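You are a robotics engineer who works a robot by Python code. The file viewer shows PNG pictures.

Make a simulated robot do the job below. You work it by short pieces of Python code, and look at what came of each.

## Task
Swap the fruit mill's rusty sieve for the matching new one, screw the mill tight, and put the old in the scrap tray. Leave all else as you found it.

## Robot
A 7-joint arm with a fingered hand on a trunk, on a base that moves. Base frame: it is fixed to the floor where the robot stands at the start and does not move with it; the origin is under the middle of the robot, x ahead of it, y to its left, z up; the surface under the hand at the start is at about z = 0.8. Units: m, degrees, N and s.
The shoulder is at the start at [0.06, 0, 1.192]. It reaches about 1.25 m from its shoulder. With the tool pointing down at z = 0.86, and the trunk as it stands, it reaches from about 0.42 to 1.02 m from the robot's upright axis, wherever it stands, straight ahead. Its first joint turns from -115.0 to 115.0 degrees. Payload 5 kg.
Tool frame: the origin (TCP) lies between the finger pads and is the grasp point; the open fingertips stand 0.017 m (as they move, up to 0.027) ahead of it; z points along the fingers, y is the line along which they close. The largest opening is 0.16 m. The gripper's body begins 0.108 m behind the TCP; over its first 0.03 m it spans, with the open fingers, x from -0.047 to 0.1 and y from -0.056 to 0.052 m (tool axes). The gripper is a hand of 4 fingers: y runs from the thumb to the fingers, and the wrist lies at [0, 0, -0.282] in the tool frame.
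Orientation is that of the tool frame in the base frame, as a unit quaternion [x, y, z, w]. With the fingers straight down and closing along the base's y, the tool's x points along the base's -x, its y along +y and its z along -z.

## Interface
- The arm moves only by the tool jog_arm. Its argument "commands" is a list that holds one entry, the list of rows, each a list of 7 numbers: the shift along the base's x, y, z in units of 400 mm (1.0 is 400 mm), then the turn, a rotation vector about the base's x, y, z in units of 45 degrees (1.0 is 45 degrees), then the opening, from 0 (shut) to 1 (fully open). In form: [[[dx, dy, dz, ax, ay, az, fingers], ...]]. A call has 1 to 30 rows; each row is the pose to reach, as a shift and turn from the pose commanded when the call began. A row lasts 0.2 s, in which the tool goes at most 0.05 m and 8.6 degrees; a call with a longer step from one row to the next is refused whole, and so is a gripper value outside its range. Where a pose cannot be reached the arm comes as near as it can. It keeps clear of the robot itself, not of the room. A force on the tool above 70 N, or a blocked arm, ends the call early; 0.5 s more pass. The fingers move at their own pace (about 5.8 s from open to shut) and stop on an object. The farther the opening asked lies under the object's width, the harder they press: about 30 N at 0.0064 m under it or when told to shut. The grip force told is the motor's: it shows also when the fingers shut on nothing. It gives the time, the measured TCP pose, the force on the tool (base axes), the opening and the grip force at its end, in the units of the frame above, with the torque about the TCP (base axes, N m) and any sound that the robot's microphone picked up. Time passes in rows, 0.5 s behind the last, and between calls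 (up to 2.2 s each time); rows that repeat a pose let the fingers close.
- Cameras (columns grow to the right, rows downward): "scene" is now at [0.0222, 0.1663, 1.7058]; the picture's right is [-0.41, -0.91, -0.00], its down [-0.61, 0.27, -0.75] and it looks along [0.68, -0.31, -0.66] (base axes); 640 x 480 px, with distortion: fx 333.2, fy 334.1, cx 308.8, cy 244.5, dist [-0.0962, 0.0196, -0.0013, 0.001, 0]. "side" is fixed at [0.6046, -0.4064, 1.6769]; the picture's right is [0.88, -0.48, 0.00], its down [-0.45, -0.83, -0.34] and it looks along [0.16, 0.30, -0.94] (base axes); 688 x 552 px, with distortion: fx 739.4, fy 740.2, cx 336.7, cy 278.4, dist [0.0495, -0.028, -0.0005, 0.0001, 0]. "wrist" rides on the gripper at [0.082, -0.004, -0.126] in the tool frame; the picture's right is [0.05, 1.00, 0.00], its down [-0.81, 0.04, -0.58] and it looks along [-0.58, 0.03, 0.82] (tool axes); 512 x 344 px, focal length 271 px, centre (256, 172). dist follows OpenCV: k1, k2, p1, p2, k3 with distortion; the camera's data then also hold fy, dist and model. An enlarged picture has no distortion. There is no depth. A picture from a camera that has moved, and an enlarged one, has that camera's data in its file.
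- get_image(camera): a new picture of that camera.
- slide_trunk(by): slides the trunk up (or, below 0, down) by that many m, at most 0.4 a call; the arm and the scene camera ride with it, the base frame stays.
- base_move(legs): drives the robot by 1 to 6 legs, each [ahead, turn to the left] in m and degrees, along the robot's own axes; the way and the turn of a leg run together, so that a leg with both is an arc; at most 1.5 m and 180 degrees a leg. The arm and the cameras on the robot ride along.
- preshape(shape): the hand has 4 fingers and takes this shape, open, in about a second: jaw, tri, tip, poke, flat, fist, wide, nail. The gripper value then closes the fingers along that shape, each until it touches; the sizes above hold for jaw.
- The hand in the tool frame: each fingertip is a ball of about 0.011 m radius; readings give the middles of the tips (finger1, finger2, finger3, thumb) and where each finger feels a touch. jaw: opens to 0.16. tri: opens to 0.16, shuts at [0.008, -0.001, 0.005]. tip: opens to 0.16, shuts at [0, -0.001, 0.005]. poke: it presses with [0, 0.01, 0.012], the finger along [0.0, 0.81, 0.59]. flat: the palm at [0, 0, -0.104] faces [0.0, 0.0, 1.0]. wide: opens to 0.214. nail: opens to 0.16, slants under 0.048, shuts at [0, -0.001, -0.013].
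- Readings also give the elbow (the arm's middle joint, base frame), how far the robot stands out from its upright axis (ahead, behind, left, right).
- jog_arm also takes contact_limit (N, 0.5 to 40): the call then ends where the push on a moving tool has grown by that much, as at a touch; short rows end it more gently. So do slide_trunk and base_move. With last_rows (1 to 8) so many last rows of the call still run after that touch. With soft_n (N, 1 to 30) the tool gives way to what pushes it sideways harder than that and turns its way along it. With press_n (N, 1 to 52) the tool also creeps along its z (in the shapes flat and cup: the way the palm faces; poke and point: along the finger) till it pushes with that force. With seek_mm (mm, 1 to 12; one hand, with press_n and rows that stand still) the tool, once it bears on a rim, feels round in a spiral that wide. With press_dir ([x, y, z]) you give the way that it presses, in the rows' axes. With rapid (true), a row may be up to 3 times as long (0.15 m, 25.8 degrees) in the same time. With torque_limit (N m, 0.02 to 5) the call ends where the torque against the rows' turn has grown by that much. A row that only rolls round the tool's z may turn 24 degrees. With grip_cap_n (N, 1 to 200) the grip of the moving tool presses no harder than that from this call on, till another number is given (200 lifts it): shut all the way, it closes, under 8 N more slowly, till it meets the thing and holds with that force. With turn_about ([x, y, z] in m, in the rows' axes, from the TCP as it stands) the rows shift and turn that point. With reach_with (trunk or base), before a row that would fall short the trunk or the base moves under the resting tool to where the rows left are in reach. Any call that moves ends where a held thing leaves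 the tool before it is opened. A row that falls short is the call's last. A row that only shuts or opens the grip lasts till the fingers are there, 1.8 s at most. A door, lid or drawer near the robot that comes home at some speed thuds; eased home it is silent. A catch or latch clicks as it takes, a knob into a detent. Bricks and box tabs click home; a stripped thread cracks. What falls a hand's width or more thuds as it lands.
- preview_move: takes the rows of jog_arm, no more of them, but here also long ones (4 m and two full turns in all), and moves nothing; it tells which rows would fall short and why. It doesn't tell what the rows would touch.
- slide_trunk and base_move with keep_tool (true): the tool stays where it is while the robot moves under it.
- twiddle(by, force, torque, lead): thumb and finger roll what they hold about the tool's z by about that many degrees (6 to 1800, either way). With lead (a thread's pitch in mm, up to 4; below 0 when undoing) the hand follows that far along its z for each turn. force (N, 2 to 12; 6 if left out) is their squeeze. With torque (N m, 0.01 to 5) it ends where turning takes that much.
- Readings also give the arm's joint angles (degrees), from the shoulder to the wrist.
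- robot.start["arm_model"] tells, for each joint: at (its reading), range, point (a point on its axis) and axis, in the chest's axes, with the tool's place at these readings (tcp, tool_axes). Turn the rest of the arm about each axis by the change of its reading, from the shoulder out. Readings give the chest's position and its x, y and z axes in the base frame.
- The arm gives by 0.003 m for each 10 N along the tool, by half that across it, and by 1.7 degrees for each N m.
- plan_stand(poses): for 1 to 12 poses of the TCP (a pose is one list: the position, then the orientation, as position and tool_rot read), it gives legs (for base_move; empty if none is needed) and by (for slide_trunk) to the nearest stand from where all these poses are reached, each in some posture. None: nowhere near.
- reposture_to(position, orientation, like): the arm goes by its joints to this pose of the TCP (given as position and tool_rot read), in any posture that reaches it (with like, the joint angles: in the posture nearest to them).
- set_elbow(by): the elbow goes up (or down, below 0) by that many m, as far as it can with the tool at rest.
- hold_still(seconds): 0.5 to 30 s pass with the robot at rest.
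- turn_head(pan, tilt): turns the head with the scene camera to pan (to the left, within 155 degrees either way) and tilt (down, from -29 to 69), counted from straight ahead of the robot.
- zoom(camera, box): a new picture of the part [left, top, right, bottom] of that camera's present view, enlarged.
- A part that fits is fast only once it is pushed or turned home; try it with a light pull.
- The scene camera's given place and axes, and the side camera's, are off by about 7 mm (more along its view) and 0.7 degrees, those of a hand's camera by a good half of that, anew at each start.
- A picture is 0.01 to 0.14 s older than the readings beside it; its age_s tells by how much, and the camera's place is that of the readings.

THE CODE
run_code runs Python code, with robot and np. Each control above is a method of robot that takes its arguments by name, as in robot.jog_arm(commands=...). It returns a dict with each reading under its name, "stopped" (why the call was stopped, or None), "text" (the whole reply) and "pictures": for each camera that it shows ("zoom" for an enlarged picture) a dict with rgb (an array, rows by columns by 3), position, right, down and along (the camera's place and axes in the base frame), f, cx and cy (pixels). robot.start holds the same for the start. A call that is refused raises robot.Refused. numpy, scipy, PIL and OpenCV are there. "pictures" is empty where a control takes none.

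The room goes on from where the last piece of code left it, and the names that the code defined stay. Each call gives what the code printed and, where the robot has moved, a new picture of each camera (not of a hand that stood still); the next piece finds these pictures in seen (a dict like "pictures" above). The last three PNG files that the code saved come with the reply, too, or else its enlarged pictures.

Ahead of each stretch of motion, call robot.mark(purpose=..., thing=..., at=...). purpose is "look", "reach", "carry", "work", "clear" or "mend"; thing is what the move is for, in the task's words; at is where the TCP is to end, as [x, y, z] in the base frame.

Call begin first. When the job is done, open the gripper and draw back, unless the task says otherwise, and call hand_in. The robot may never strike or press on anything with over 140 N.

Request:
begin()

```text
The code runs in /workdir/runs/start0.
t: 0.0
position: [0.5522, -0.4011, 1.1007]
tool_rot: [0.0, 1.0, 0.0, 0.0]
contact_force: [-0.2, 0.3, 0.0]
torque: [0.0, 0.03, 0.02]
grip_width: 0.16
grasp_force: 0.1
shape: jaw
fingertips: [[0.0298, 0.0899, 0.007], [-0.0004, 0.0904, 0.007], [-0.0298, 0.0906, 0.0071], [0.0005, -0.0927, 0.0043]]
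joint angles: [58.9, 26.0, 25.3, 103.6, -13.4, 53.4, -117.8]
elbow: [0.2061, -0.2074, 1.6234]
trunk travel left (down, up): [-0.547, 0.443]
robot x, y, heading: [-0.0004, 0.0011, -0.2]
stands out: [0.619, 0.31, 0.35, 0.509]
chest position: [-0.0001, -0.0002, 1.1913]
chest axes: [[1.0, 0.0, -0.0001], [0.0, 1.0, 0.0001], [0.0001, -0.0001, 1.0]]
head pan, tilt: [-24.1, 41.6]
at 0 s; pictures: scene, wrist, side
```

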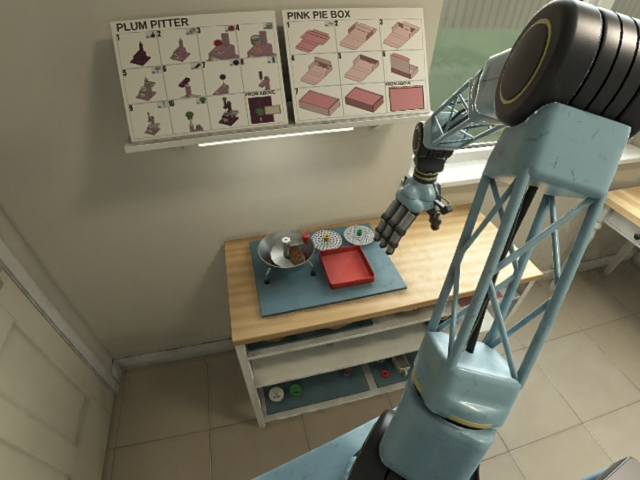

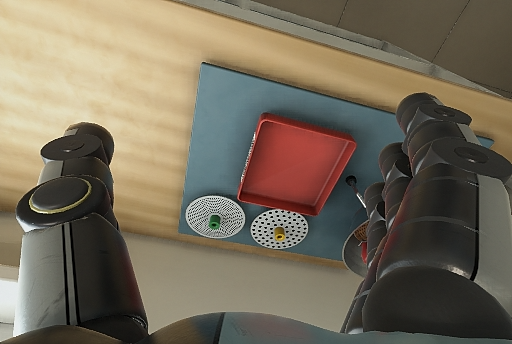

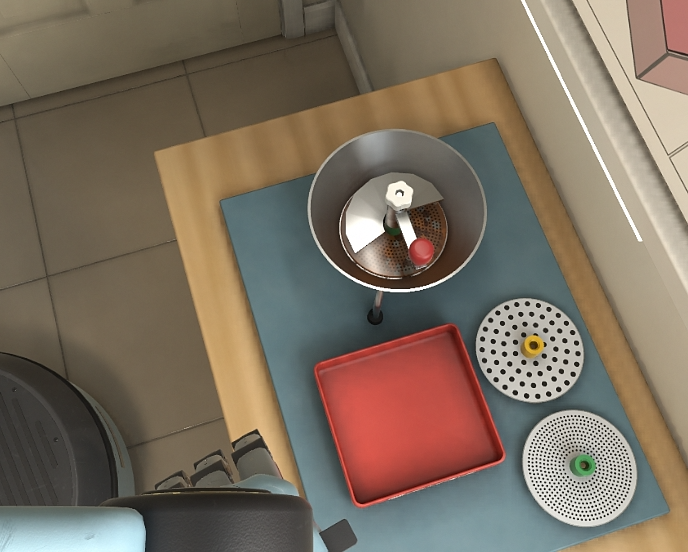

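```python
import os, pickle
from PIL import Image
print(robot.start.keys())
print(robot.start['arm_model'])
def sv(p,name): Image.fromarray(p['rgb']).save(name)
def zoom(cam,box,name):
    r=robot.zoom(camera=cam,box=box); p=r['pictures']['zoom']; sv(p,name); return p
z1=zoom('side',[300,115,500,315],'z1.png')
z2=zoom('scene',[245,215,335,295],'z2.png')
z3=zoom('side',[450,285,660,535],'z3.png')
print({k:v for k,v in z1.items() if k!='rgb'}, z1['rgb'].shape)
print({k:v for k,v in robot.start['pictures']['side'].items() if k!='rgb'})
```

```text
dict_keys(['stopped', 'text', 't', 'position', 'tool_rot', 'contact_force', 'torque', 'grip_width', 'grasp_force', 'shape', 'fingertips', 'joint angles', 'elbow', 'trunk travel left (down, up)', 'robot x, y, heading', 'stands out', 'chest position', 'chest axes', 'head pan, tilt', 'pictures', 'arm_model'])
{'at': [58.87, 26.01, 25.26, 103.55, -13.41, 53.39, -117.8], 'range': [[-112.0, 112.0], [-18.0, 155.0], [-147.0, 147.0], [2.0, 147.0], [-164.0, 164.0], [-115.0, 115.0], [-172.0, 172.0]], 'point': [[0.0599, 0.0001, -0.0999], [0.0599, 0.0001, 0.0001], [0.0939, -0.0561, 0.1347], [0.207, -0.2077, 0.4316], [0.3292, -0.2834, 0.3775], [0.5519, -0.4006, 0.1907], [0.552, -0.4006, 0.1207]], 'axis': [[0.0001, -0.0001, -1.0], [0.856, 0.517, 0.0], [0.2266, -0.3752, 0.8988], [0.5758, 0.7959, 0.1871], [0.7106, -0.374, -0.596], [0.4664, 0.8846, 0.0009], [0.0008, 0.0006, -1.0]], 'slides': [False, False, False, False, False, False, False], 'tcp': [0.5521, -0.4005, -0.091], 'tool_axes': [[-1.0, -0.0001, -0.0008], [-0.0001, 1.0, 0.0006], [0.0008, 0.0006, -1.0]]}
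{'position': array([ 0.6046, -0.4064,  1.6769]), 'right': array([ 0.8785, -0.4777,  0.    ]), 'down': array([-0.4498, -0.8273, -0.3366]), 'along': array([ 0.1608,  0.2957, -0.9417]), 'f': 2032.1, 'cx': 170.5, 'cy': 447.3, 'age_s': 0.028} (548, 688, 3)
{'position': array([ 0.6046, -0.4064,  1.6769]), 'right': array([ 0.8785, -0.4777,  0.    ]), 'down': array([-0.4498, -0.8273, -0.3366]), 'along': array([ 0.1608,  0.2957, -0.9417]), 'f': 739.4, 'cx': 336.7, 'cy': 278.4, 'fy': 740.2, 'dist': array([ 0.0495, -0.028 , -0.0005,  0.0001,  0.    ]), 'model': 'radial', 'age_s': 0.028}
at 0 s; pictures: z1.png, z2.png, z3.png
```

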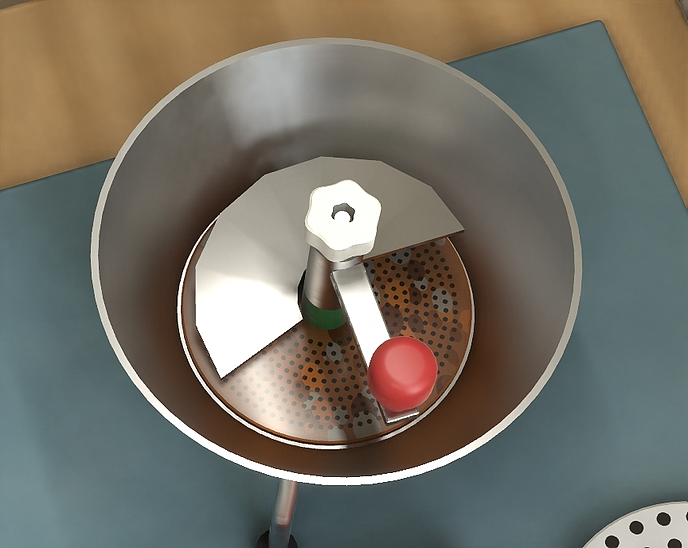

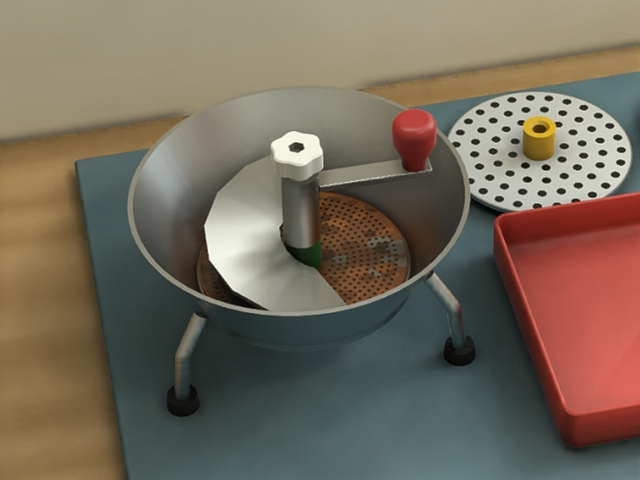

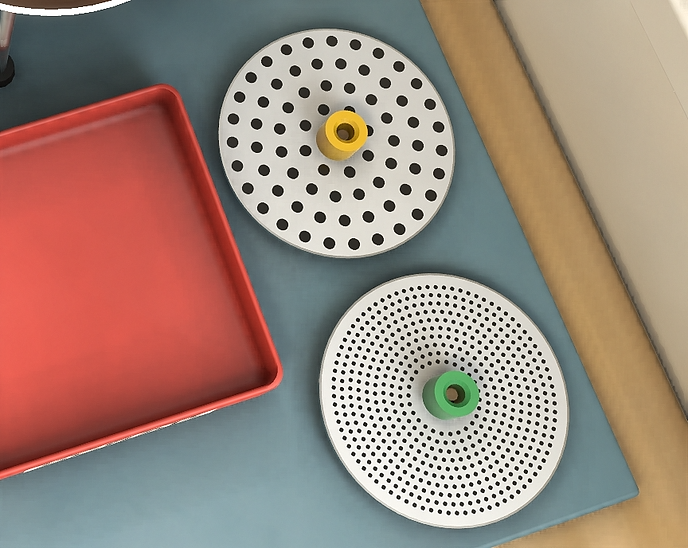

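```python
z4=zoom('scene',[105,0,295,150],'z1.png')
z5=zoom('scene',[235,300,435,430],'z2.png')
z6=zoom('scene',[240,200,420,330],'z3.png')
```

```text
at 0 s; pictures: z1.png, z2.png, z3.png
```

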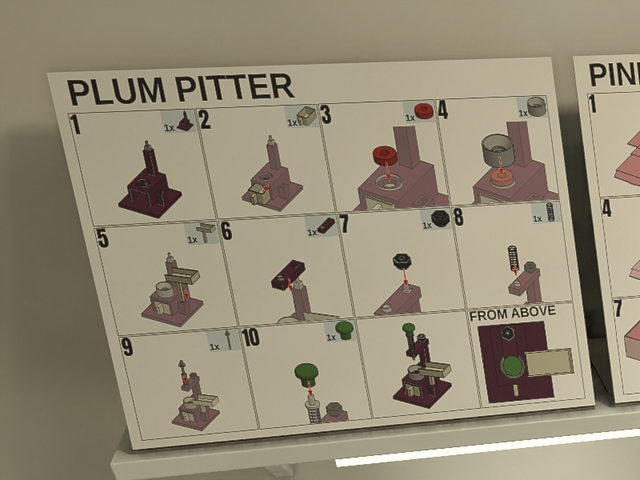

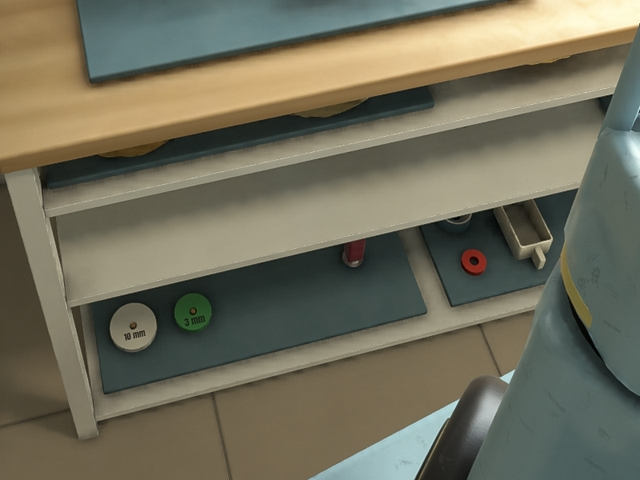

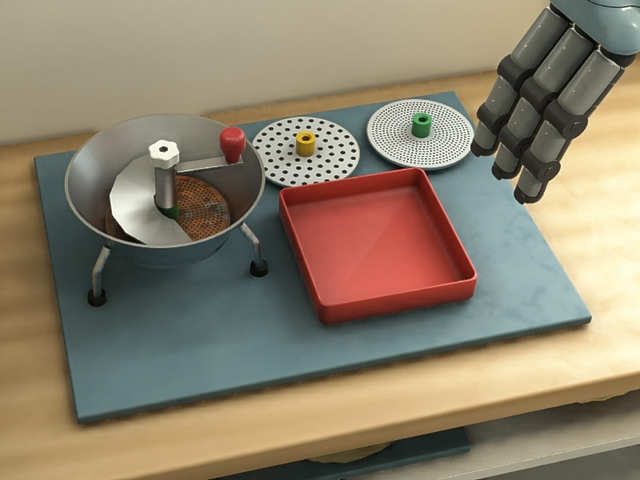

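```python
z7=zoom('side',[355,170,450,275],'z1.png')
z8=zoom('scene',[268,228,318,270],'z2.png')
z9=zoom('wrist',[170,100,400,280],'z3.png')
for z in (z7,z8,z9): print({k:v for k,v in z.items() if k!='rgb'}, z['rgb'].shape)
```

```text
{'position': array([ 0.6046, -0.4064,  1.6769]), 'right': array([ 0.8785, -0.4777,  0.    ]), 'down': array([-0.4498, -0.8273, -0.3366]), 'along': array([ 0.1608,  0.2957, -0.9417]), 'f': 3868.5, 'cx': -0.0, 'cy': 565.7, 'age_s': 0.028} (548, 688, 3)
{'position': array([0.0222, 0.1663, 1.7058]), 'right': array([-4.082e-01, -9.129e-01, -1.000e-04]), 'down': array([-0.6063,  0.2712, -0.7476]), 'along': array([ 0.6825, -0.3052, -0.6641]), 'f': 3817.1, 'cx': 501.3, 'cy': 188.2, 'age_s': 0.019} (480, 640, 3)
{'position': array([ 0.4712, -0.406 ,  1.2256]), 'right': array([-5.310e-02,  9.986e-01, -1.000e-04]), 'down': array([0.8153, 0.0434, 0.5774]), 'along': array([ 0.5766,  0.0306, -0.8164]), 'f': 518.5, 'cx': 200.6, 'cy': 137.6, 'age_s': 0.042} (344, 512, 3)
at 0 s; pictures: z1.png, z2.png, z3.png
```

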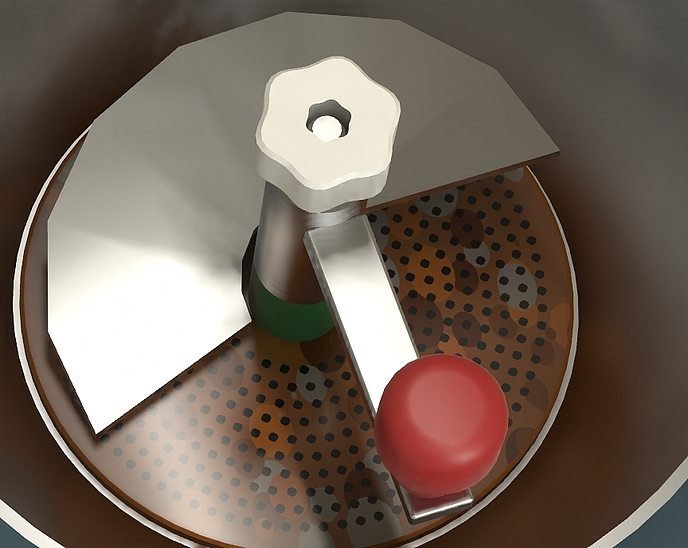

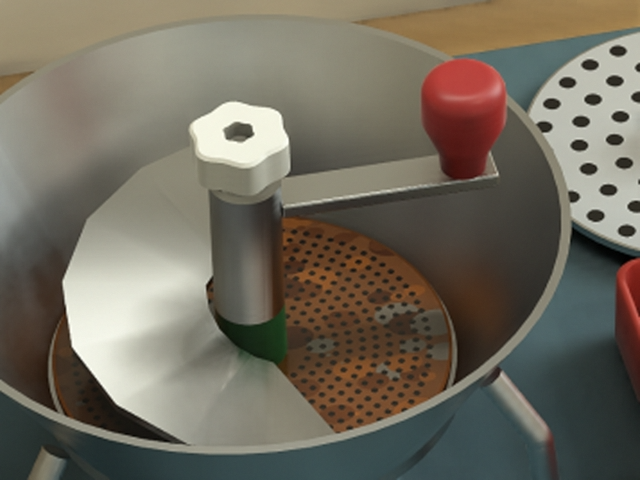

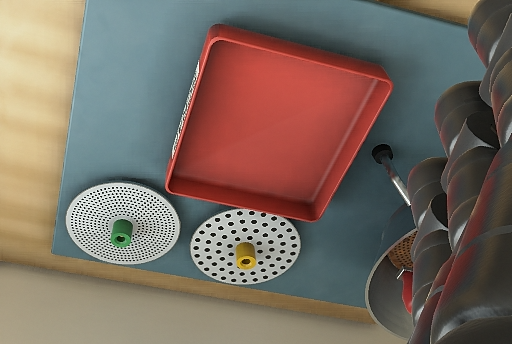

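```python
import cv2
from scipy.spatial.transform import Rotation as R
def ray(p,u,v):
    if 'dist' in p:
        K=np.array([[p['f'],0,p['cx']],[0,p.get('fy',p['f']),p['cy']],[0,0,1]])
        x,y=cv2.undistortPoints(np.array([[[u,v]]],float),K,np.array(p['dist']))[0,0]
    else:
        x=(u-p['cx'])/p['f']; y=(v-p['cy'])/p['f']
    d=np.array(p['along'])+x*np.array(p['right'])+y*np.array(p['down'])
    return np.array(p['position'],float), d/np.linalg.norm(d)
def tri(*obs):
    A=np.zeros((3,3));b=np.zeros(3);rs=[]
    for p,u,v in obs:
        o,d=ray(p,u,v);M=np.eye(3)-np.outer(d,d);A+=M;b+=M@o;rs.append((o,M))
    X=np.linalg.solve(A,b)
    return X.round(4),[round(float(np.linalg.norm(M@(X-o))),4) for o,M in rs]
def onz(p,u,v,z):
    o,d=ray(p,u,v); return o+d*(z-o[2])/d[2]
def proj(p,X):
    d=np.array(X,float)-p['position']; x=d@p['right']/(d@p['along']); y=d@p['down']/(d@p['along'])
    if 'dist' in p:
        k1,k2,p1,p2,k3=p['dist'];r2=x*x+y*y;s=1+k1*r2+k2*r2*r2
        x,y=x*s+2*p1*x*y+p2*(r2+2*x*x), y*s+p1*(r2+2*y*y)+2*p2*x*y
    return np.array([p['cx']+p['f']*x,p['cy']+p.get('fy',p['f'])*y]).T
print('nut top',tri((z7,328,118),(z8,238,132)))
print('knob top',tri((z7,445,406),(z8,463,82)))
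print('green top',tri((z3,456,393),(z6,422,117),(z9,121,240)))
print('green top',tri((z3,456,393),(z6,422,117)),tri((z3,456,393),(z9,121,240)))
print('yellow top',tri((z3,346,131),(z6,306,136),(z9,246,262)))
print('yellow top',tri((z3,346,131),(z2,540,127)),tri((z3,346,131),(z9,246,262)))
S=robot.start['pictures']
print('mat corner far right',tri((z3,638,491),(z6,455,91),(z9,51,251)))
print('mat corner far left',tri((z1,601,20),(z6,34,156)))
print('mat corner near left',tri((S['side'],220,200),(z6,77,418)))
print('mat corner near right',tri((S['wrist'],202,63),(z6,591,318)))
print('foot',tri((S['side'],375,317),(z2,459,348),(z9,382,153)))
```

```text
nut top (array([ 0.8399, -0.12  ,  0.956 ]), [0.0076, 0.0076])
knob top (array([ 0.8267, -0.1884,  0.9623]), [0.008, 0.008])
green top (array([ 0.8909, -0.4629,  0.8382]), [0.0071, 0.0148, 0.0088])
green top (array([ 0.8866, -0.456 ,  0.851 ]), [0.0099, 0.0099]) (array([ 0.8835, -0.4664,  0.8376]), [0.0026, 0.0026])
yellow top (array([ 0.9199, -0.3244,  0.8349]), [0.0079, 0.0132, 0.0081])
yellow top (array([ 0.9145, -0.319 ,  0.8452]), [0.0087, 0.0087]) (array([ 0.9112, -0.3284,  0.8368]), [0.004, 0.004])
mat corner far right (array([ 0.9554, -0.5523,  0.8016]), [0.0055, 0.0147, 0.0107])
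mat corner far left (array([ 1.0509, -0.0331,  0.8094]), [0.0076, 0.0076])
mat corner near left (array([0.6758, 0.0364, 0.8131]), [0.0068, 0.0068])
mat corner near right (array([ 0.5809, -0.4743,  0.8118]), [0.0088, 0.0088])
foot (array([ 0.7784, -0.1995,  0.8088]), [0.0082, 0.0122, 0.007])
at 0 s; pictures: none, as the robot has not moved
```

```python
za=zoom('scene',[270,0,450,150],'z1.png')
zb=zoom('side',[440,0,688,300],'z2.png')
zc=zoom('scene',[350,100,510,270],'z3.png')
print(tri((S['side'],640,240),(S['scene'],354,129)))
```

```text
(array([ 0.8241, -0.3443,  1.3146]), [0.0081, 0.0081])
at 0 s; pictures: z1.png, z2.png, z3.png
```

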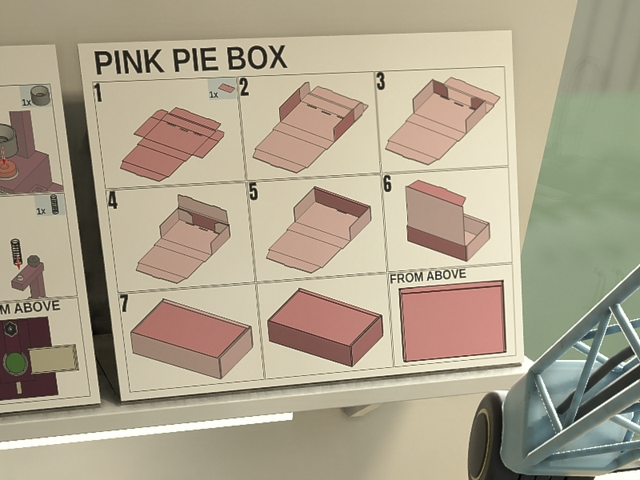

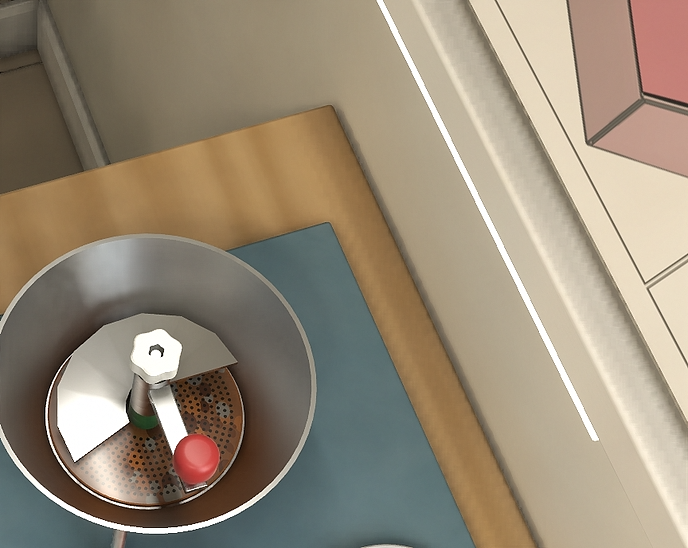

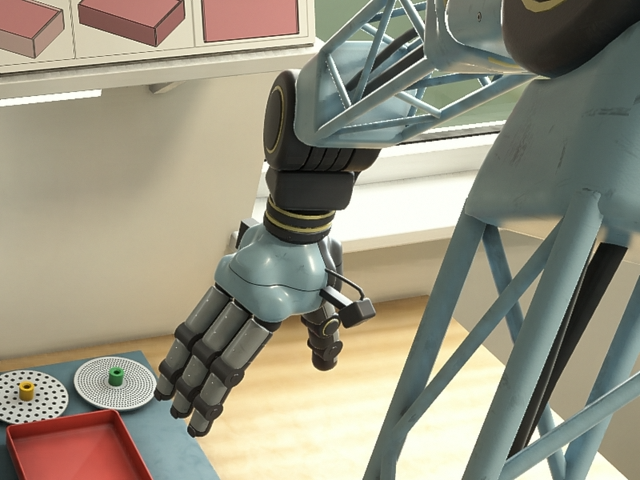

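```python
def line_from(pa,a1,a2,pb,pts):
    o,d1=ray(pa,*a1);_,d2=ray(pa,*a2);n=np.cross(d1,d2)
    out=[]
    for q in pts:
        ob,db=ray(pb,*q); out.append((ob+db*((o-ob)@n)/(db@n)).round(3))
    return out
print('LED',line_from(zb,(380,0),(595,438),S['scene'],[(199,145),(354,129)]))
# shelf top front edge
print('shelf top edge',line_from(zb,(445,0),(688,440),za,[(0,416),(530,365)]))
print('shelf low edge',line_from(zb,(412,0),(688,520),za,[(0,436),(520,384)]))
print('poster low edge',line_from(zb,(468,0),(688,395),za,[(122,401),(524,362)]))
print('table far-left', onz(zb,331,105,0.8), onz(zb,540,547,0.8))
zd=zoom('scene',[110,110,260,190],'z1.png')
ze=zoom('scene',[320,95,440,165],'z2.png')
zf=zoom('side',[560,150,688,330],'z3.png')
```

```text
LED [array([0.898, 0.096, 1.324]), array([ 0.815, -0.33 ,  1.325])]
shelf top edge [array([ 0.866, -0.052,  1.354]), array([ 0.783, -0.584,  1.348])]
shelf low edge [array([ 0.87 , -0.051,  1.333]), array([ 0.782, -0.577,  1.331])]
poster low edge [array([ 0.854, -0.166,  1.353]), array([ 0.788, -0.581,  1.35 ])]
table far-left [1.10579009 0.05048577 0.8       ] [ 1.03792268 -0.31717315  0.8       ]
at 0 s; pictures: z1.png, z2.png, z3.png
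```

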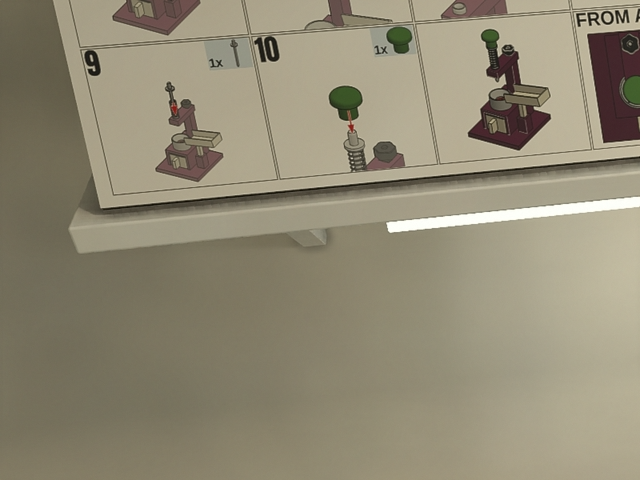

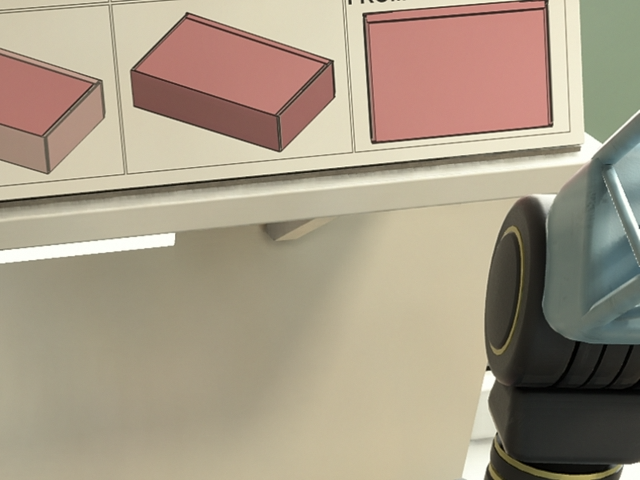

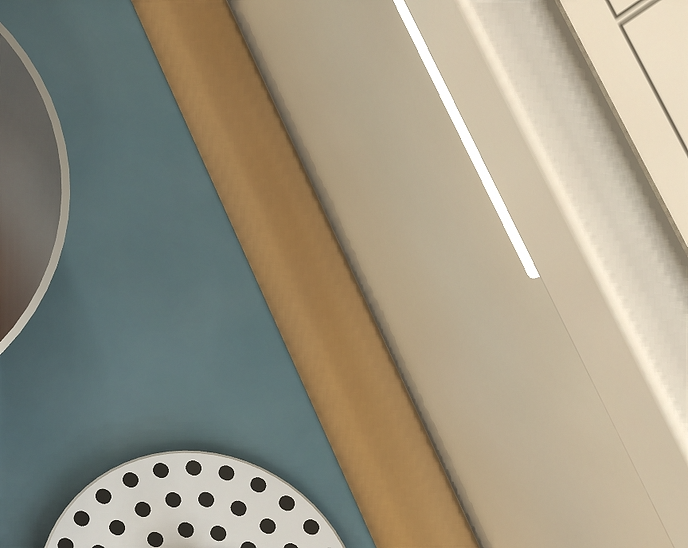

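```python
from scipy.optimize import least_squares
def corr(p,c,Rm=None):
    # c: 6 params (shift, rotvec) in frame Rm (None: base)
    Rm=np.eye(3) if Rm is None else Rm
    q=dict(p); dR=R.from_rotvec(Rm@c[3:]).as_matrix()
    q['position']=np.array(p['position'])+Rm@c[:3]
    for k in('right','down','along'): q[k]=dR@np.array(p[k])
    return q
R0=R.from_quat(robot.start['tool_rot']).as_matrix()
for p in (z1,z3,z7,zb,zf,S['side']): p['cam']='side'; p['Rm']=None
for p in (z2,z4,z5,z6,z8,za,zc,zd,ze,S['scene']): p['cam']='scene'; p['Rm']=None
for p in (z9,S['wrist']): p['cam']='wrist'; p['Rm']=R0
OBS={
'nut':[(z7,328,118),(z8,238,132)],
'green':[(z3,456,393),(z6,422,117),(z9,121,240)],
'yellow':[(z3,346,131),(z2,540,127),(z9,246,262)],
'mFR':[(z3,638,491),(z6,455,91),(z9,51,251)],
'mFL':[(z1,601,20),(z2,75,160)],
'mNL':[(S['side'],220,200),(z6,77,418)],
'mNR':[(S['wrist'],202,63),(z6,591,318)],
'led':[(zf,533,277),(ze,175,239)],
}
CAL={k:np.zeros(6) for k in('side','scene','wrist')}
def C(p): return corr(p,CAL[p['cam']],p['Rm'])
def bundle(OBS,known={},flat=('mFR','mFL','mNL','mNR'),verbose=True):
    names=list(OBS); X0=[known[n][0] if n in known else tri(*OBS[n])[0] for n in names]
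    def res(v):
        cal={k:v[6*i:6*i+6] for i,k in enumerate(('side','scene','wrist'))}
        r=[]
        for k,s in(('side',1),('scene',1),('wrist',.6)):
            r+=list(cal[k][:3]/(0.005*s))+list(cal[k][3:]/(np.radians(.5)*s))
        X=v[18:].reshape(-1,3)
        for n,x in zip(names,X):
            for p,u,w in OBS[n]:
                sg=max(0.7,p['f']/ {'side':739,'scene':333,'wrist':271}[p['cam']]*0.35)
                r+=list((proj(corr(p,cal[p['cam']],p['Rm']),x)-[u,w])/sg)
            if n in known: r+=list((x-known[n][0])/known[n][1])
        zs=[X[names.index(n)][2] for n in flat]; r+=list((np.array(zs)-np.mean(zs))/0.0005)
        r.append((X[names.index('green')][2]-X[names.index('yellow')][2])/0.0005)
        return np.array(r)
    s=least_squares(res,np.r_[np.zeros(18),np.ravel(X0)],x_scale=0.01)
    for i,k in enumerate(('side','scene','wrist')): CAL[k]=s.x[6*i:6*i+6]
    sd=np.sqrt(np.diag(np.linalg.inv(s.jac.T@s.jac)))
    if verbose:
        print('cost',s.cost,len(s.fun))
        for k in CAL: print(k,(CAL[k][:3]*1000).round(1),np.degrees(CAL[k][3:]).round(2))
        for i,n in enumerate(names): print(n,s.x[18+3*i:21+3*i].round(4),(sd[18+3*i:21+3*i]*1000).round(1))
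    return {n:s.x[18+3*i:21+3*i] for i,n in enumerate(names)}
P=bundle(OBS)
n=P['nut']
for q in [(345,58),(399,95),(391,160),(322,189),(257,143),(276,76)]:
    d=onz(C(z7),*q,n[2])-n; print(round(np.degrees(np.arctan2(d[1],d[0]))),round(np.hypot(*d[:2]),4))
def T(*obs): return tri(*[(C(p),u,v) for p,u,v in obs])
print('knob',T((z7,445,406),(z8,463,82)))
print('arm end corner',T((z7,414,516),(z8,498,174)))
print('zc f',zc['f'],proj(C(zc),[0.552,-0.4006,1.382]))
```

```text
cost 7.9114201282179994 61
side [ 3.4  3.1 -1.7] [-0.41 -0.12 -0.57]
scene [-3.7 -1.8 -0.8] [ 0.18  0.16 -0.8 ]
wrist [-0.1 -0.5 -0.9] [ 0.09 -0.19 -0.28]
nut [ 0.8433 -0.1286  0.9478] [4.7 3.3 4.9]
green [ 0.8891 -0.4694  0.8354] [5.2 3.7 5.6]
yellow [ 0.9167 -0.3304  0.8353] [5.4 3.4 5.6]
mFR [ 0.9543 -0.5586  0.7986] [5.9 4.3 6. ]
mFL [ 1.057  -0.0438  0.7987] [6.8 4.1 6. ]
mNL [0.6818 0.0313 0.7988] [4.7 3.9 6. ]
mNR [ 0.579  -0.4825  0.7987] [3.5 3.6 5.9]
led [ 0.8213 -0.3521  1.3128] [4.1 3.1 3.5]
45 0.0144
-9 0.0159
-66 0.016
-125 0.0163
172 0.016
108 0.0143
knob (array([ 0.8292, -0.1973,  0.9539]), [0.0001, 0.0001])
arm end corner (array([ 0.8213, -0.2054,  0.9196]), [0.0, 0.0])
zc f 899.8 [323.84666397 120.10861814]
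at 0 s; pictures: none, as the robot has not moved
```

```python
def ori(psi,lean=0.0):
    # psi: azimuth of tool y; lean: wrist leans toward tool +x by that many degrees
    a=np.radians(psi); y=np.array([np.cos(a),np.sin(a),0]); z=np.array([0,0,-1.]); x=np.cross(y,z)
    return R.from_matrix(np.c_[x,y,z])*R.from_rotvec([0,-np.radians(lean),0])
class St: pass
st=St(); st.p=np.array(robot.start['position']); st.r=R.from_quat(robot.start['tool_rot']); st.g=0.16; st.last=robot.start
KEYS=('t','position','tool_rot','contact_force','torque','grip_width','grasp_force','fingertips','joint angles','elbow','stopped')
def show(r,full=False):
    if full: print(r['text'])
    else: print({k:r.get(k) for k in KEYS})
def sync(r):
    st.p=np.array(r['position']); st.r=R.from_quat(r['tool_rot']); st.last=r
def mkrows(poses):
    return [[*((np.array(p)-st.p)/0.4),*(np.degrees((r*st.r.inv()).as_rotvec())/45),float(np.clip(g/0.16,0,1))] for p,r,g in poses]
def path(wps,v=0.15,w=30,blend=0.25,nmin=2):
    # wps: list of (p,r,g); smooth corner-blended path with eased ends
    pts=[(st.p,st.r,st.g)]+[(np.array(p,float),r,g) for p,r,g in wps]
    d=[max(np.linalg.norm(b[0]-a[0])/v,np.degrees((b[1]*a[1].inv()).magnitude())/w,1e-3) for a,b in zip(pts,pts[1:])]
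    T_=np.r_[0,np.cumsum(d)]
    V=np.array([np.r_[p,(r*st.r.inv()).as_rotvec(),g] for p,r,g in pts])
    def at(t):
        x=np.array([np.interp(t,T_,V[:,j]) for j in range(7)])
        for i in range(1,len(pts)-1):
            b=min(blend,d[i-1]/2,d[i]/2)
            if abs(t-T_[i])<b:
                x=x+((V[i+1]-V[i])/d[i]-(V[i]-V[i-1])/d[i-1])*(b-abs(t-T_[i]))**2/(4*b)
        return x
    ta=min(0.5,T_[-1]); tot=T_[-1]+ta; n=max(nmin,int(np.ceil(tot/0.2))); out=[]
    for k in range(1,n+1):
        t=tot*k/n
        s=t*t/(2*ta) if t<ta else (T_[-1]-(tot-t)**2/(2*ta) if t>tot-ta else t-ta/2)
        x=at(s); out.append((x[:3],R.from_rotvec(x[3:6])*st.r,x[6]))
    return out
def run(poses,quiet=False,**kw):
    for i in range(0,len(poses),30):
        ch=poses[i:i+30]
        r=robot.jog_arm(commands=[[[float(x) for x in row] for row in mkrows(ch)]],**kw); st.last=r
        st.g=ch[-1][2]
        if r['stopped'] or 'press_n' in kw or 'soft_n' in kw:
            sync(r)
            if r['stopped']: break
        else: st.p=np.array(ch[-1][0]); st.r=ch[-1][1]
    if not quiet: show(r,True)
    return r
def go(wps,v=0.15,w=30,blend=0.25,**kw): return run(path(wps,v,w,blend),**kw)
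def prev(poses): print(robot.preview_move(commands=[[[float(x) for x in row] for row in mkrows(poses)]])['text'])
def pic(cam,box=None,name=None):
    if box is None: p=robot.get_image(camera=cam)['pictures'][cam]
    else: p=robot.zoom(camera=cam,box=[int(b) for b in box])['pictures']['zoom']
    p=dict(p); p['cam']=cam; p['Rm']=R.from_quat(st.last['tool_rot']).as_matrix() if cam=='wrist' else None
    p['tcp']=np.array(st.last['position'])
    if name: sv(p,name)
    return p
pre=np.array([0.79,-0.07,0.99])
prev([(pre,ori(21),0.055),([0.843,-0.129,0.945],ori(21),0.055),([0.843,-0.129,0.92],ori(9,25),0.055),([0.889,-0.469,0.83],ori(60),0.055)])
robot.mark(purpose='reach',thing="the mill's nut",at=[0.843,-0.129,0.947])
r=robot.preshape(shape='tip'); show(r,True)
ps=path([(pre,ori(21),0.055)],v=0.16,w=30); ps=[(p,r_,0.055) for p,r_,g in ps]
r=run(ps)
```

```text
every row is in reach
fingertips at the last pose, as now bent (base frame): [[0.908, -0.376, 0.824], [0.934, -0.391, 0.824], [0.96, -0.406, 0.824], [0.843, -0.548, 0.826]]
t: 0.9
position: [0.5522, -0.4011, 1.1007]
tool_rot: [0.0, 1.0, 0.001, 0.0]
contact_force: [-0.3, 0.6, 0.5]
torque: [0.01, 0.0, -0.02]
grip_width: 0.16
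grasp_force: 0.1
shape: tip
fingertips: [[0.0297, 0.1227, -0.0135], [-0.0004, 0.0904, 0.007], [-0.0301, 0.1233, -0.0144], [-0.0006, -0.0925, 0.0041]]
joint angles: [58.9, 26.0, 25.3, 103.5, -13.4, 53.4, -117.8]
elbow: [0.2061, -0.2074, 1.6234]
trunk travel left (down, up): [-0.547, 0.443]
robot x, y, heading: [-0.0004, 0.0011, -0.2]
stands out: [0.619, 0.31, 0.35, 0.509]
chest position: [-0.0001, -0.0002, 1.1913]
chest axes: [[1.0, 0.0, -0.0001], [0.0, 1.0, 0.0001], [0.0001, -0.0001, 1.0]]
head pan, tilt: [-24.1, 41.6]
t: 4.6
position: [0.7895, -0.0698, 0.991]
tool_rot: [0.566, 0.824, -0.001, 0.0]
contact_force: [-0.2, 0.7, -0.9]
torque: [-0.06, -0.04, -0.01]
grip_width: 0.0556
grasp_force: 0.0
shape: tip
fingertips: [[0.0298, 0.1244, -0.0151], [-0.0003, 0.0377, 0.0054], [-0.0293, 0.1249, -0.0148], [0.0, -0.0413, 0.0041]]
joint angles: [11.2, 41.0, 8.4, 90.2, -7.4, 49.5, -21.0]
elbow: [0.4123, -0.0641, 1.5418]
joints allow a turn about the tool's z of: [240.0, -190.0]
trunk travel left (down, up): [-0.547, 0.443]
robot x, y, heading: [-0.0004, 0.0011, -0.2]
stands out: [0.936, 0.31, 0.35, 0.35]
chest position: [-0.0, 0.0001, 1.1913]
chest axes: [[1.0, 0.0, -0.0002], [0.0, 1.0, -0.0002], [0.0002, 0.0002, 1.0]]
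head pan, tilt: [-24.1, 41.6]
at 5 s; pictures: scene, wrist, side
```

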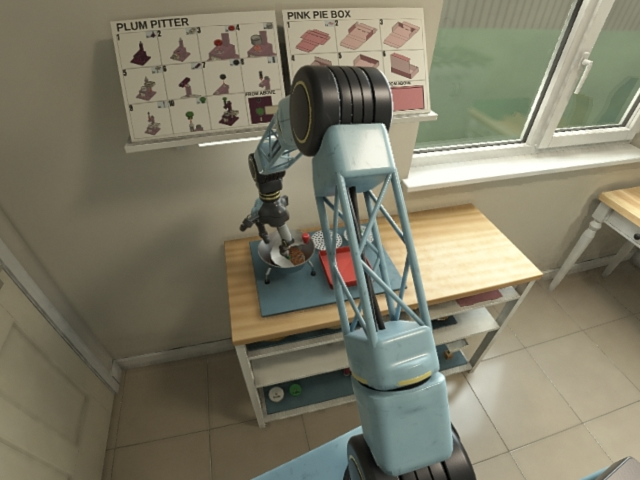

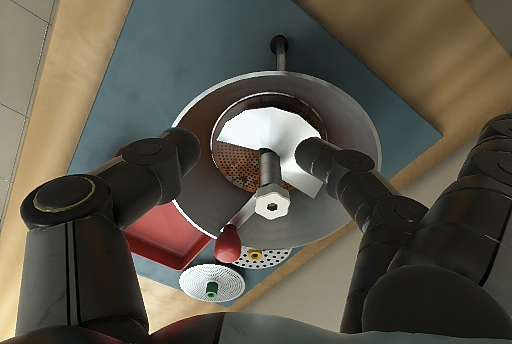

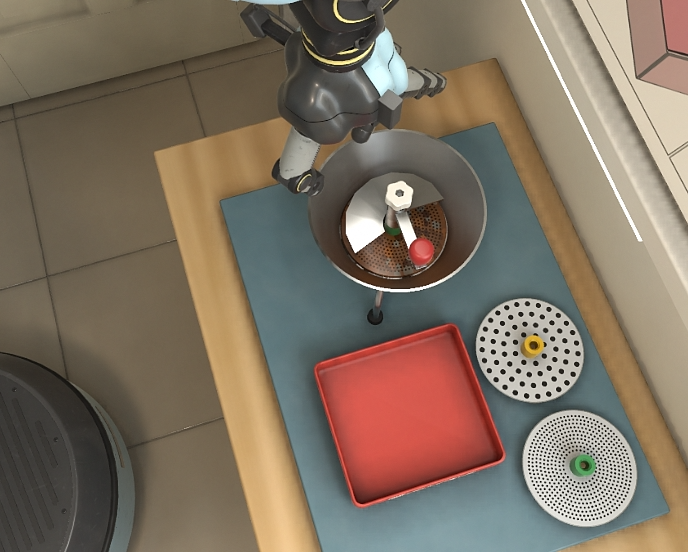

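```python
w0=pic('wrist')
w1=pic('wrist',[200,85,345,275],'z1.png')
w2=pic('wrist',[170,235,300,310],'z2.png')
w3=pic('wrist',[230,140,320,225],'z3.png')
```

```text
at 5 s; pictures: z1.png, z2.png, z3.png
```

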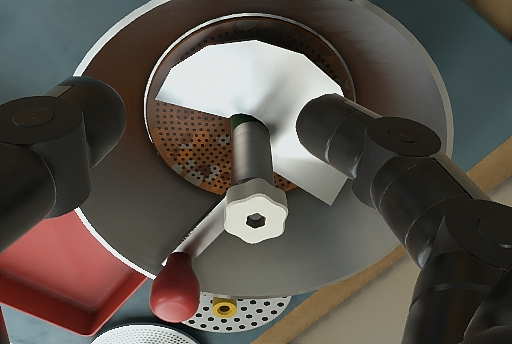

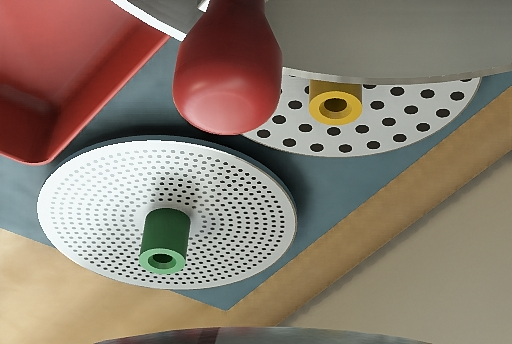

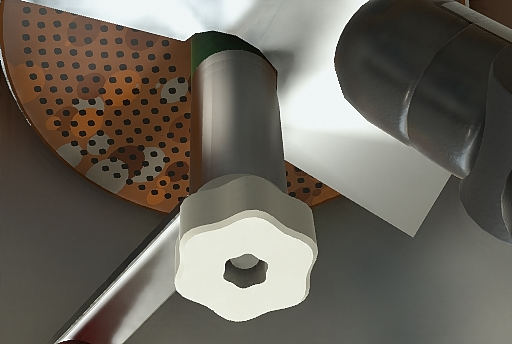

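```python
w4=pic('wrist',[150,25,460,260],'z1.png')
s1=pic('side',[260,50,460,215],'z2.png')
c1=pic('scene',[230,140,340,290],'z3.png')
```

```text
at 5 s; pictures: z1.png, z2.png, z3.png
```

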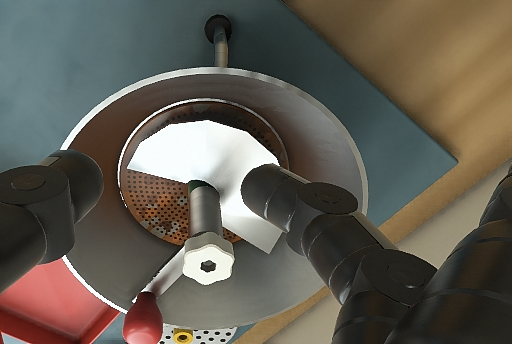

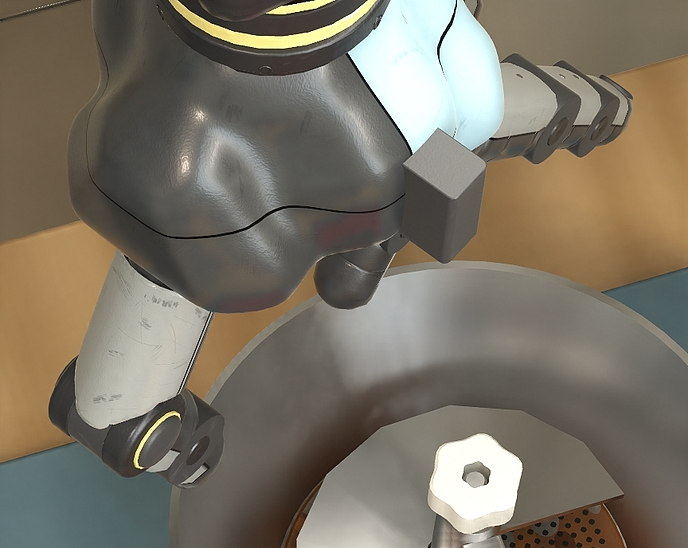

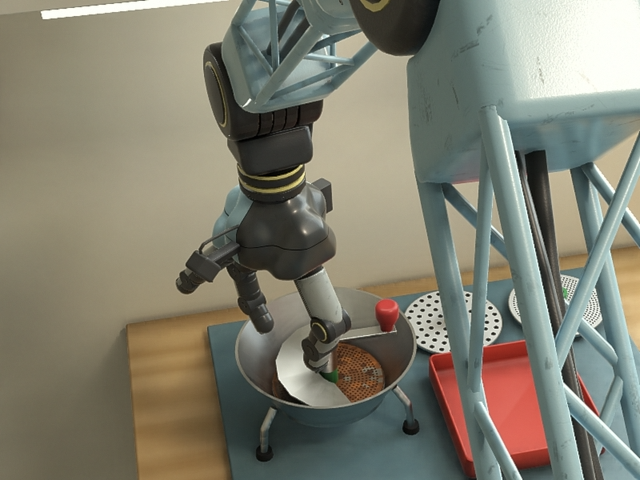

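```python
def tipw(i,r=None):
    r=r or st.last; return np.array(r['position'])+R.from_quat(r['tool_rot']).apply(r['fingertips'][i])
OBS['nut'].append((w3,246,270)); OBS['green'].append((w2,162,259.5)); OBS['yellow'].append((w2,335,106.5))
OBS['mFR'].append((w2,226,310)); OBS['mFL'].append((w4,458,161))
OBS['f2a']=[(s1,345,279),(c1,264,323)]
OBS['bladeHi']=[(z7,560,152),(w3,413,237)]
OBS['bladeLo']=[(z7,97,434),(w1,155,99)]
KN={'f2a':(tipw(1),0.0012)}
print([proj(C(p),tipw(1)) for p in (s1,c1,w1,w3)])
P=bundle(OBS,KN)
print([proj(C(p),tipw(1)) for p in (s1,c1,w1,w3)])
from PIL import ImageDraw
def circ(c,r,n=60): 
    a=np.linspace(0,2*np.pi,n); return np.array(c)+np.c_[r*np.cos(a),r*np.sin(a),0*a]
def overlay(p,curves,name,scale=1,pts=()):
    im=Image.fromarray(p['rgb']); im=im.resize((im.width*scale,im.height*scale),Image.BICUBIC); d=ImageDraw.Draw(im)
    cols=['cyan','lime','magenta','yellow','red','blue','orange','white']
    for i,c in enumerate(curves):
        uv=(proj(C(p),c)+0.5)*scale-0.5
        for u,v in uv: d.ellipse([u-.8,v-.8,u+.8,v+.8],fill=cols[i%8])
    for u,v,r_ in pts:
        u=(u+.5)*scale-.5;v=(v+.5)*scale-.5;r_*=scale; d.ellipse([u-r_,v-r_,u+r_,v+r_],outline='red')
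    im.save(name)
def fitcirc(obs,x0,fix=None):
    def res(v):
        v=v if fix is None else fix(v)
        return [np.hypot(*(onz(C(p),u,w,v[2])-v[:3])[:2])-v[3] for p,l in obs for u,w in l]
    s=least_squares(res,x0); v=s.x if fix is None else fix(s.x); return np.round(v,4),np.abs(s.fun).max().round(4)
print('rim',fitcirc([(z1,[(91,255),(582,262),(330,38),(345,486),(155,105),(505,100)]),(z2,[(128,205),(471,195),(290,86),(300,316)]),(w4,[(215,67),(368,195),(62,148)])],[0.843,-0.128,0.92,0.1]))
print('sieve',fitcirc([(z7,[(21,300),(574,305),(60,170)]),(z8,[(54,375),(452,355),(330,223)]),(w1,[(147,110),(245,18),(210,192)])],[0.843,-0.128,0.87,0.06]))
print('new green',fitcirc([(z3,[(320,385),(569,412),(432,273),(457,528)]),(w2,[(38,205),(296,220),(150,140),(175,289)])],[0.889,-0.469,0.81,0.06]))
print('new yellow',fitcirc([(z3,[(219,135),(455,150),(330,28),(345,258)]),(z2,[(633,150),(530,91),(447,140)]),(w2,[(335,156)])],[0.917,-0.33,0.81,0.06]))
```

```text
[array([320.02072041, 266.74227111]), array([264.38827808, 321.51471384]), array([337.0663966 , 131.17728571]), array([427.14784907,  70.65973068])]
cost 16.792148716036543 86
side [1.  5.3 1.5] [-0.29  0.06 -0.43]
scene [-2.7 -3.4  0.6] [ 0.15  0.22 -0.71]
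wrist [ 1.4  1.6 -5.9] [-0.04 -0.05 -0.48]
nut [ 0.836  -0.1263  0.9561] [0.9 0.9 1.8]
green [ 0.8825 -0.4643  0.8428] [0.8 0.9 2.1]
yellow [ 0.9098 -0.3261  0.8427] [0.6 0.7 2.1]
mFR [ 0.9458 -0.5522  0.8092] [1.  1.1 2.3]
mFL [ 1.0467 -0.0419  0.809 ] [1.6 1.  2.3]
mNL [0.6749 0.032  0.8093] [1.6 1.6 2.3]
mNR [ 0.575  -0.4778  0.8091] [1.4 1.5 2.3]
led [ 0.8169 -0.3487  1.3166] [2.4 1.7 2.2]
f2a [ 0.8254 -0.0577  0.9845] [0.9 0.9 1.1]
bladeHi [ 0.8931 -0.1387  0.9053] [0.9 0.8 1.9]
bladeLo [ 0.779  -0.1356  0.869 ] [0.9 0.9 2. ]
[array([341.30639405, 274.87808841]), array([264.00525422, 322.57471169]), array([325.14953834, 127.87491762]), array([400.50959506,  63.27780853])]
rim (array([ 0.8364, -0.1272,  0.9195,  0.1004]), np.float64(0.0011))
sieve (array([ 0.8365, -0.1272,  0.8645,  0.0629]), np.float64(0.0008))
new green (array([ 0.8827, -0.465 ,  0.8215,  0.0632]), np.float64(0.0004))
new yellow (array([ 0.9099, -0.3262,  0.8214,  0.0634]), np.float64(0.0005))
at 5 s; pictures: none, as the robot has not moved
```

```python
def balls(p,r=None,idx=(1,3)):
    out=[]
    for i in idx:
        X=tipw(i,r); q=C(p); d=X-q['position']; n=np.linalg.norm(d); d/=n
        a=np.cross(d,[0.3,0.2,1]); a/=np.linalg.norm(a); b=np.cross(d,a); t=np.linspace(0,2*np.pi,50)
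        out.append(X+0.011*(np.outer(np.cos(t),a)+np.outer(np.sin(t),b)))
    return out
w5=pic('wrist',[150,105,350,205])
overlay(w5,balls(w5),'z1.png',2)
s2=pic('side',[270,90,460,210]); overlay(s2,balls(s2,idx=(0,1,2,3)),'z2.png',2)
c2=pic('scene',[235,210,305,265]); overlay(c2,balls(c2,idx=(0,1,2,3)),'z3.png',2)
```

```text
at 5 s; pictures: z1.png, z2.png, z3.png
```

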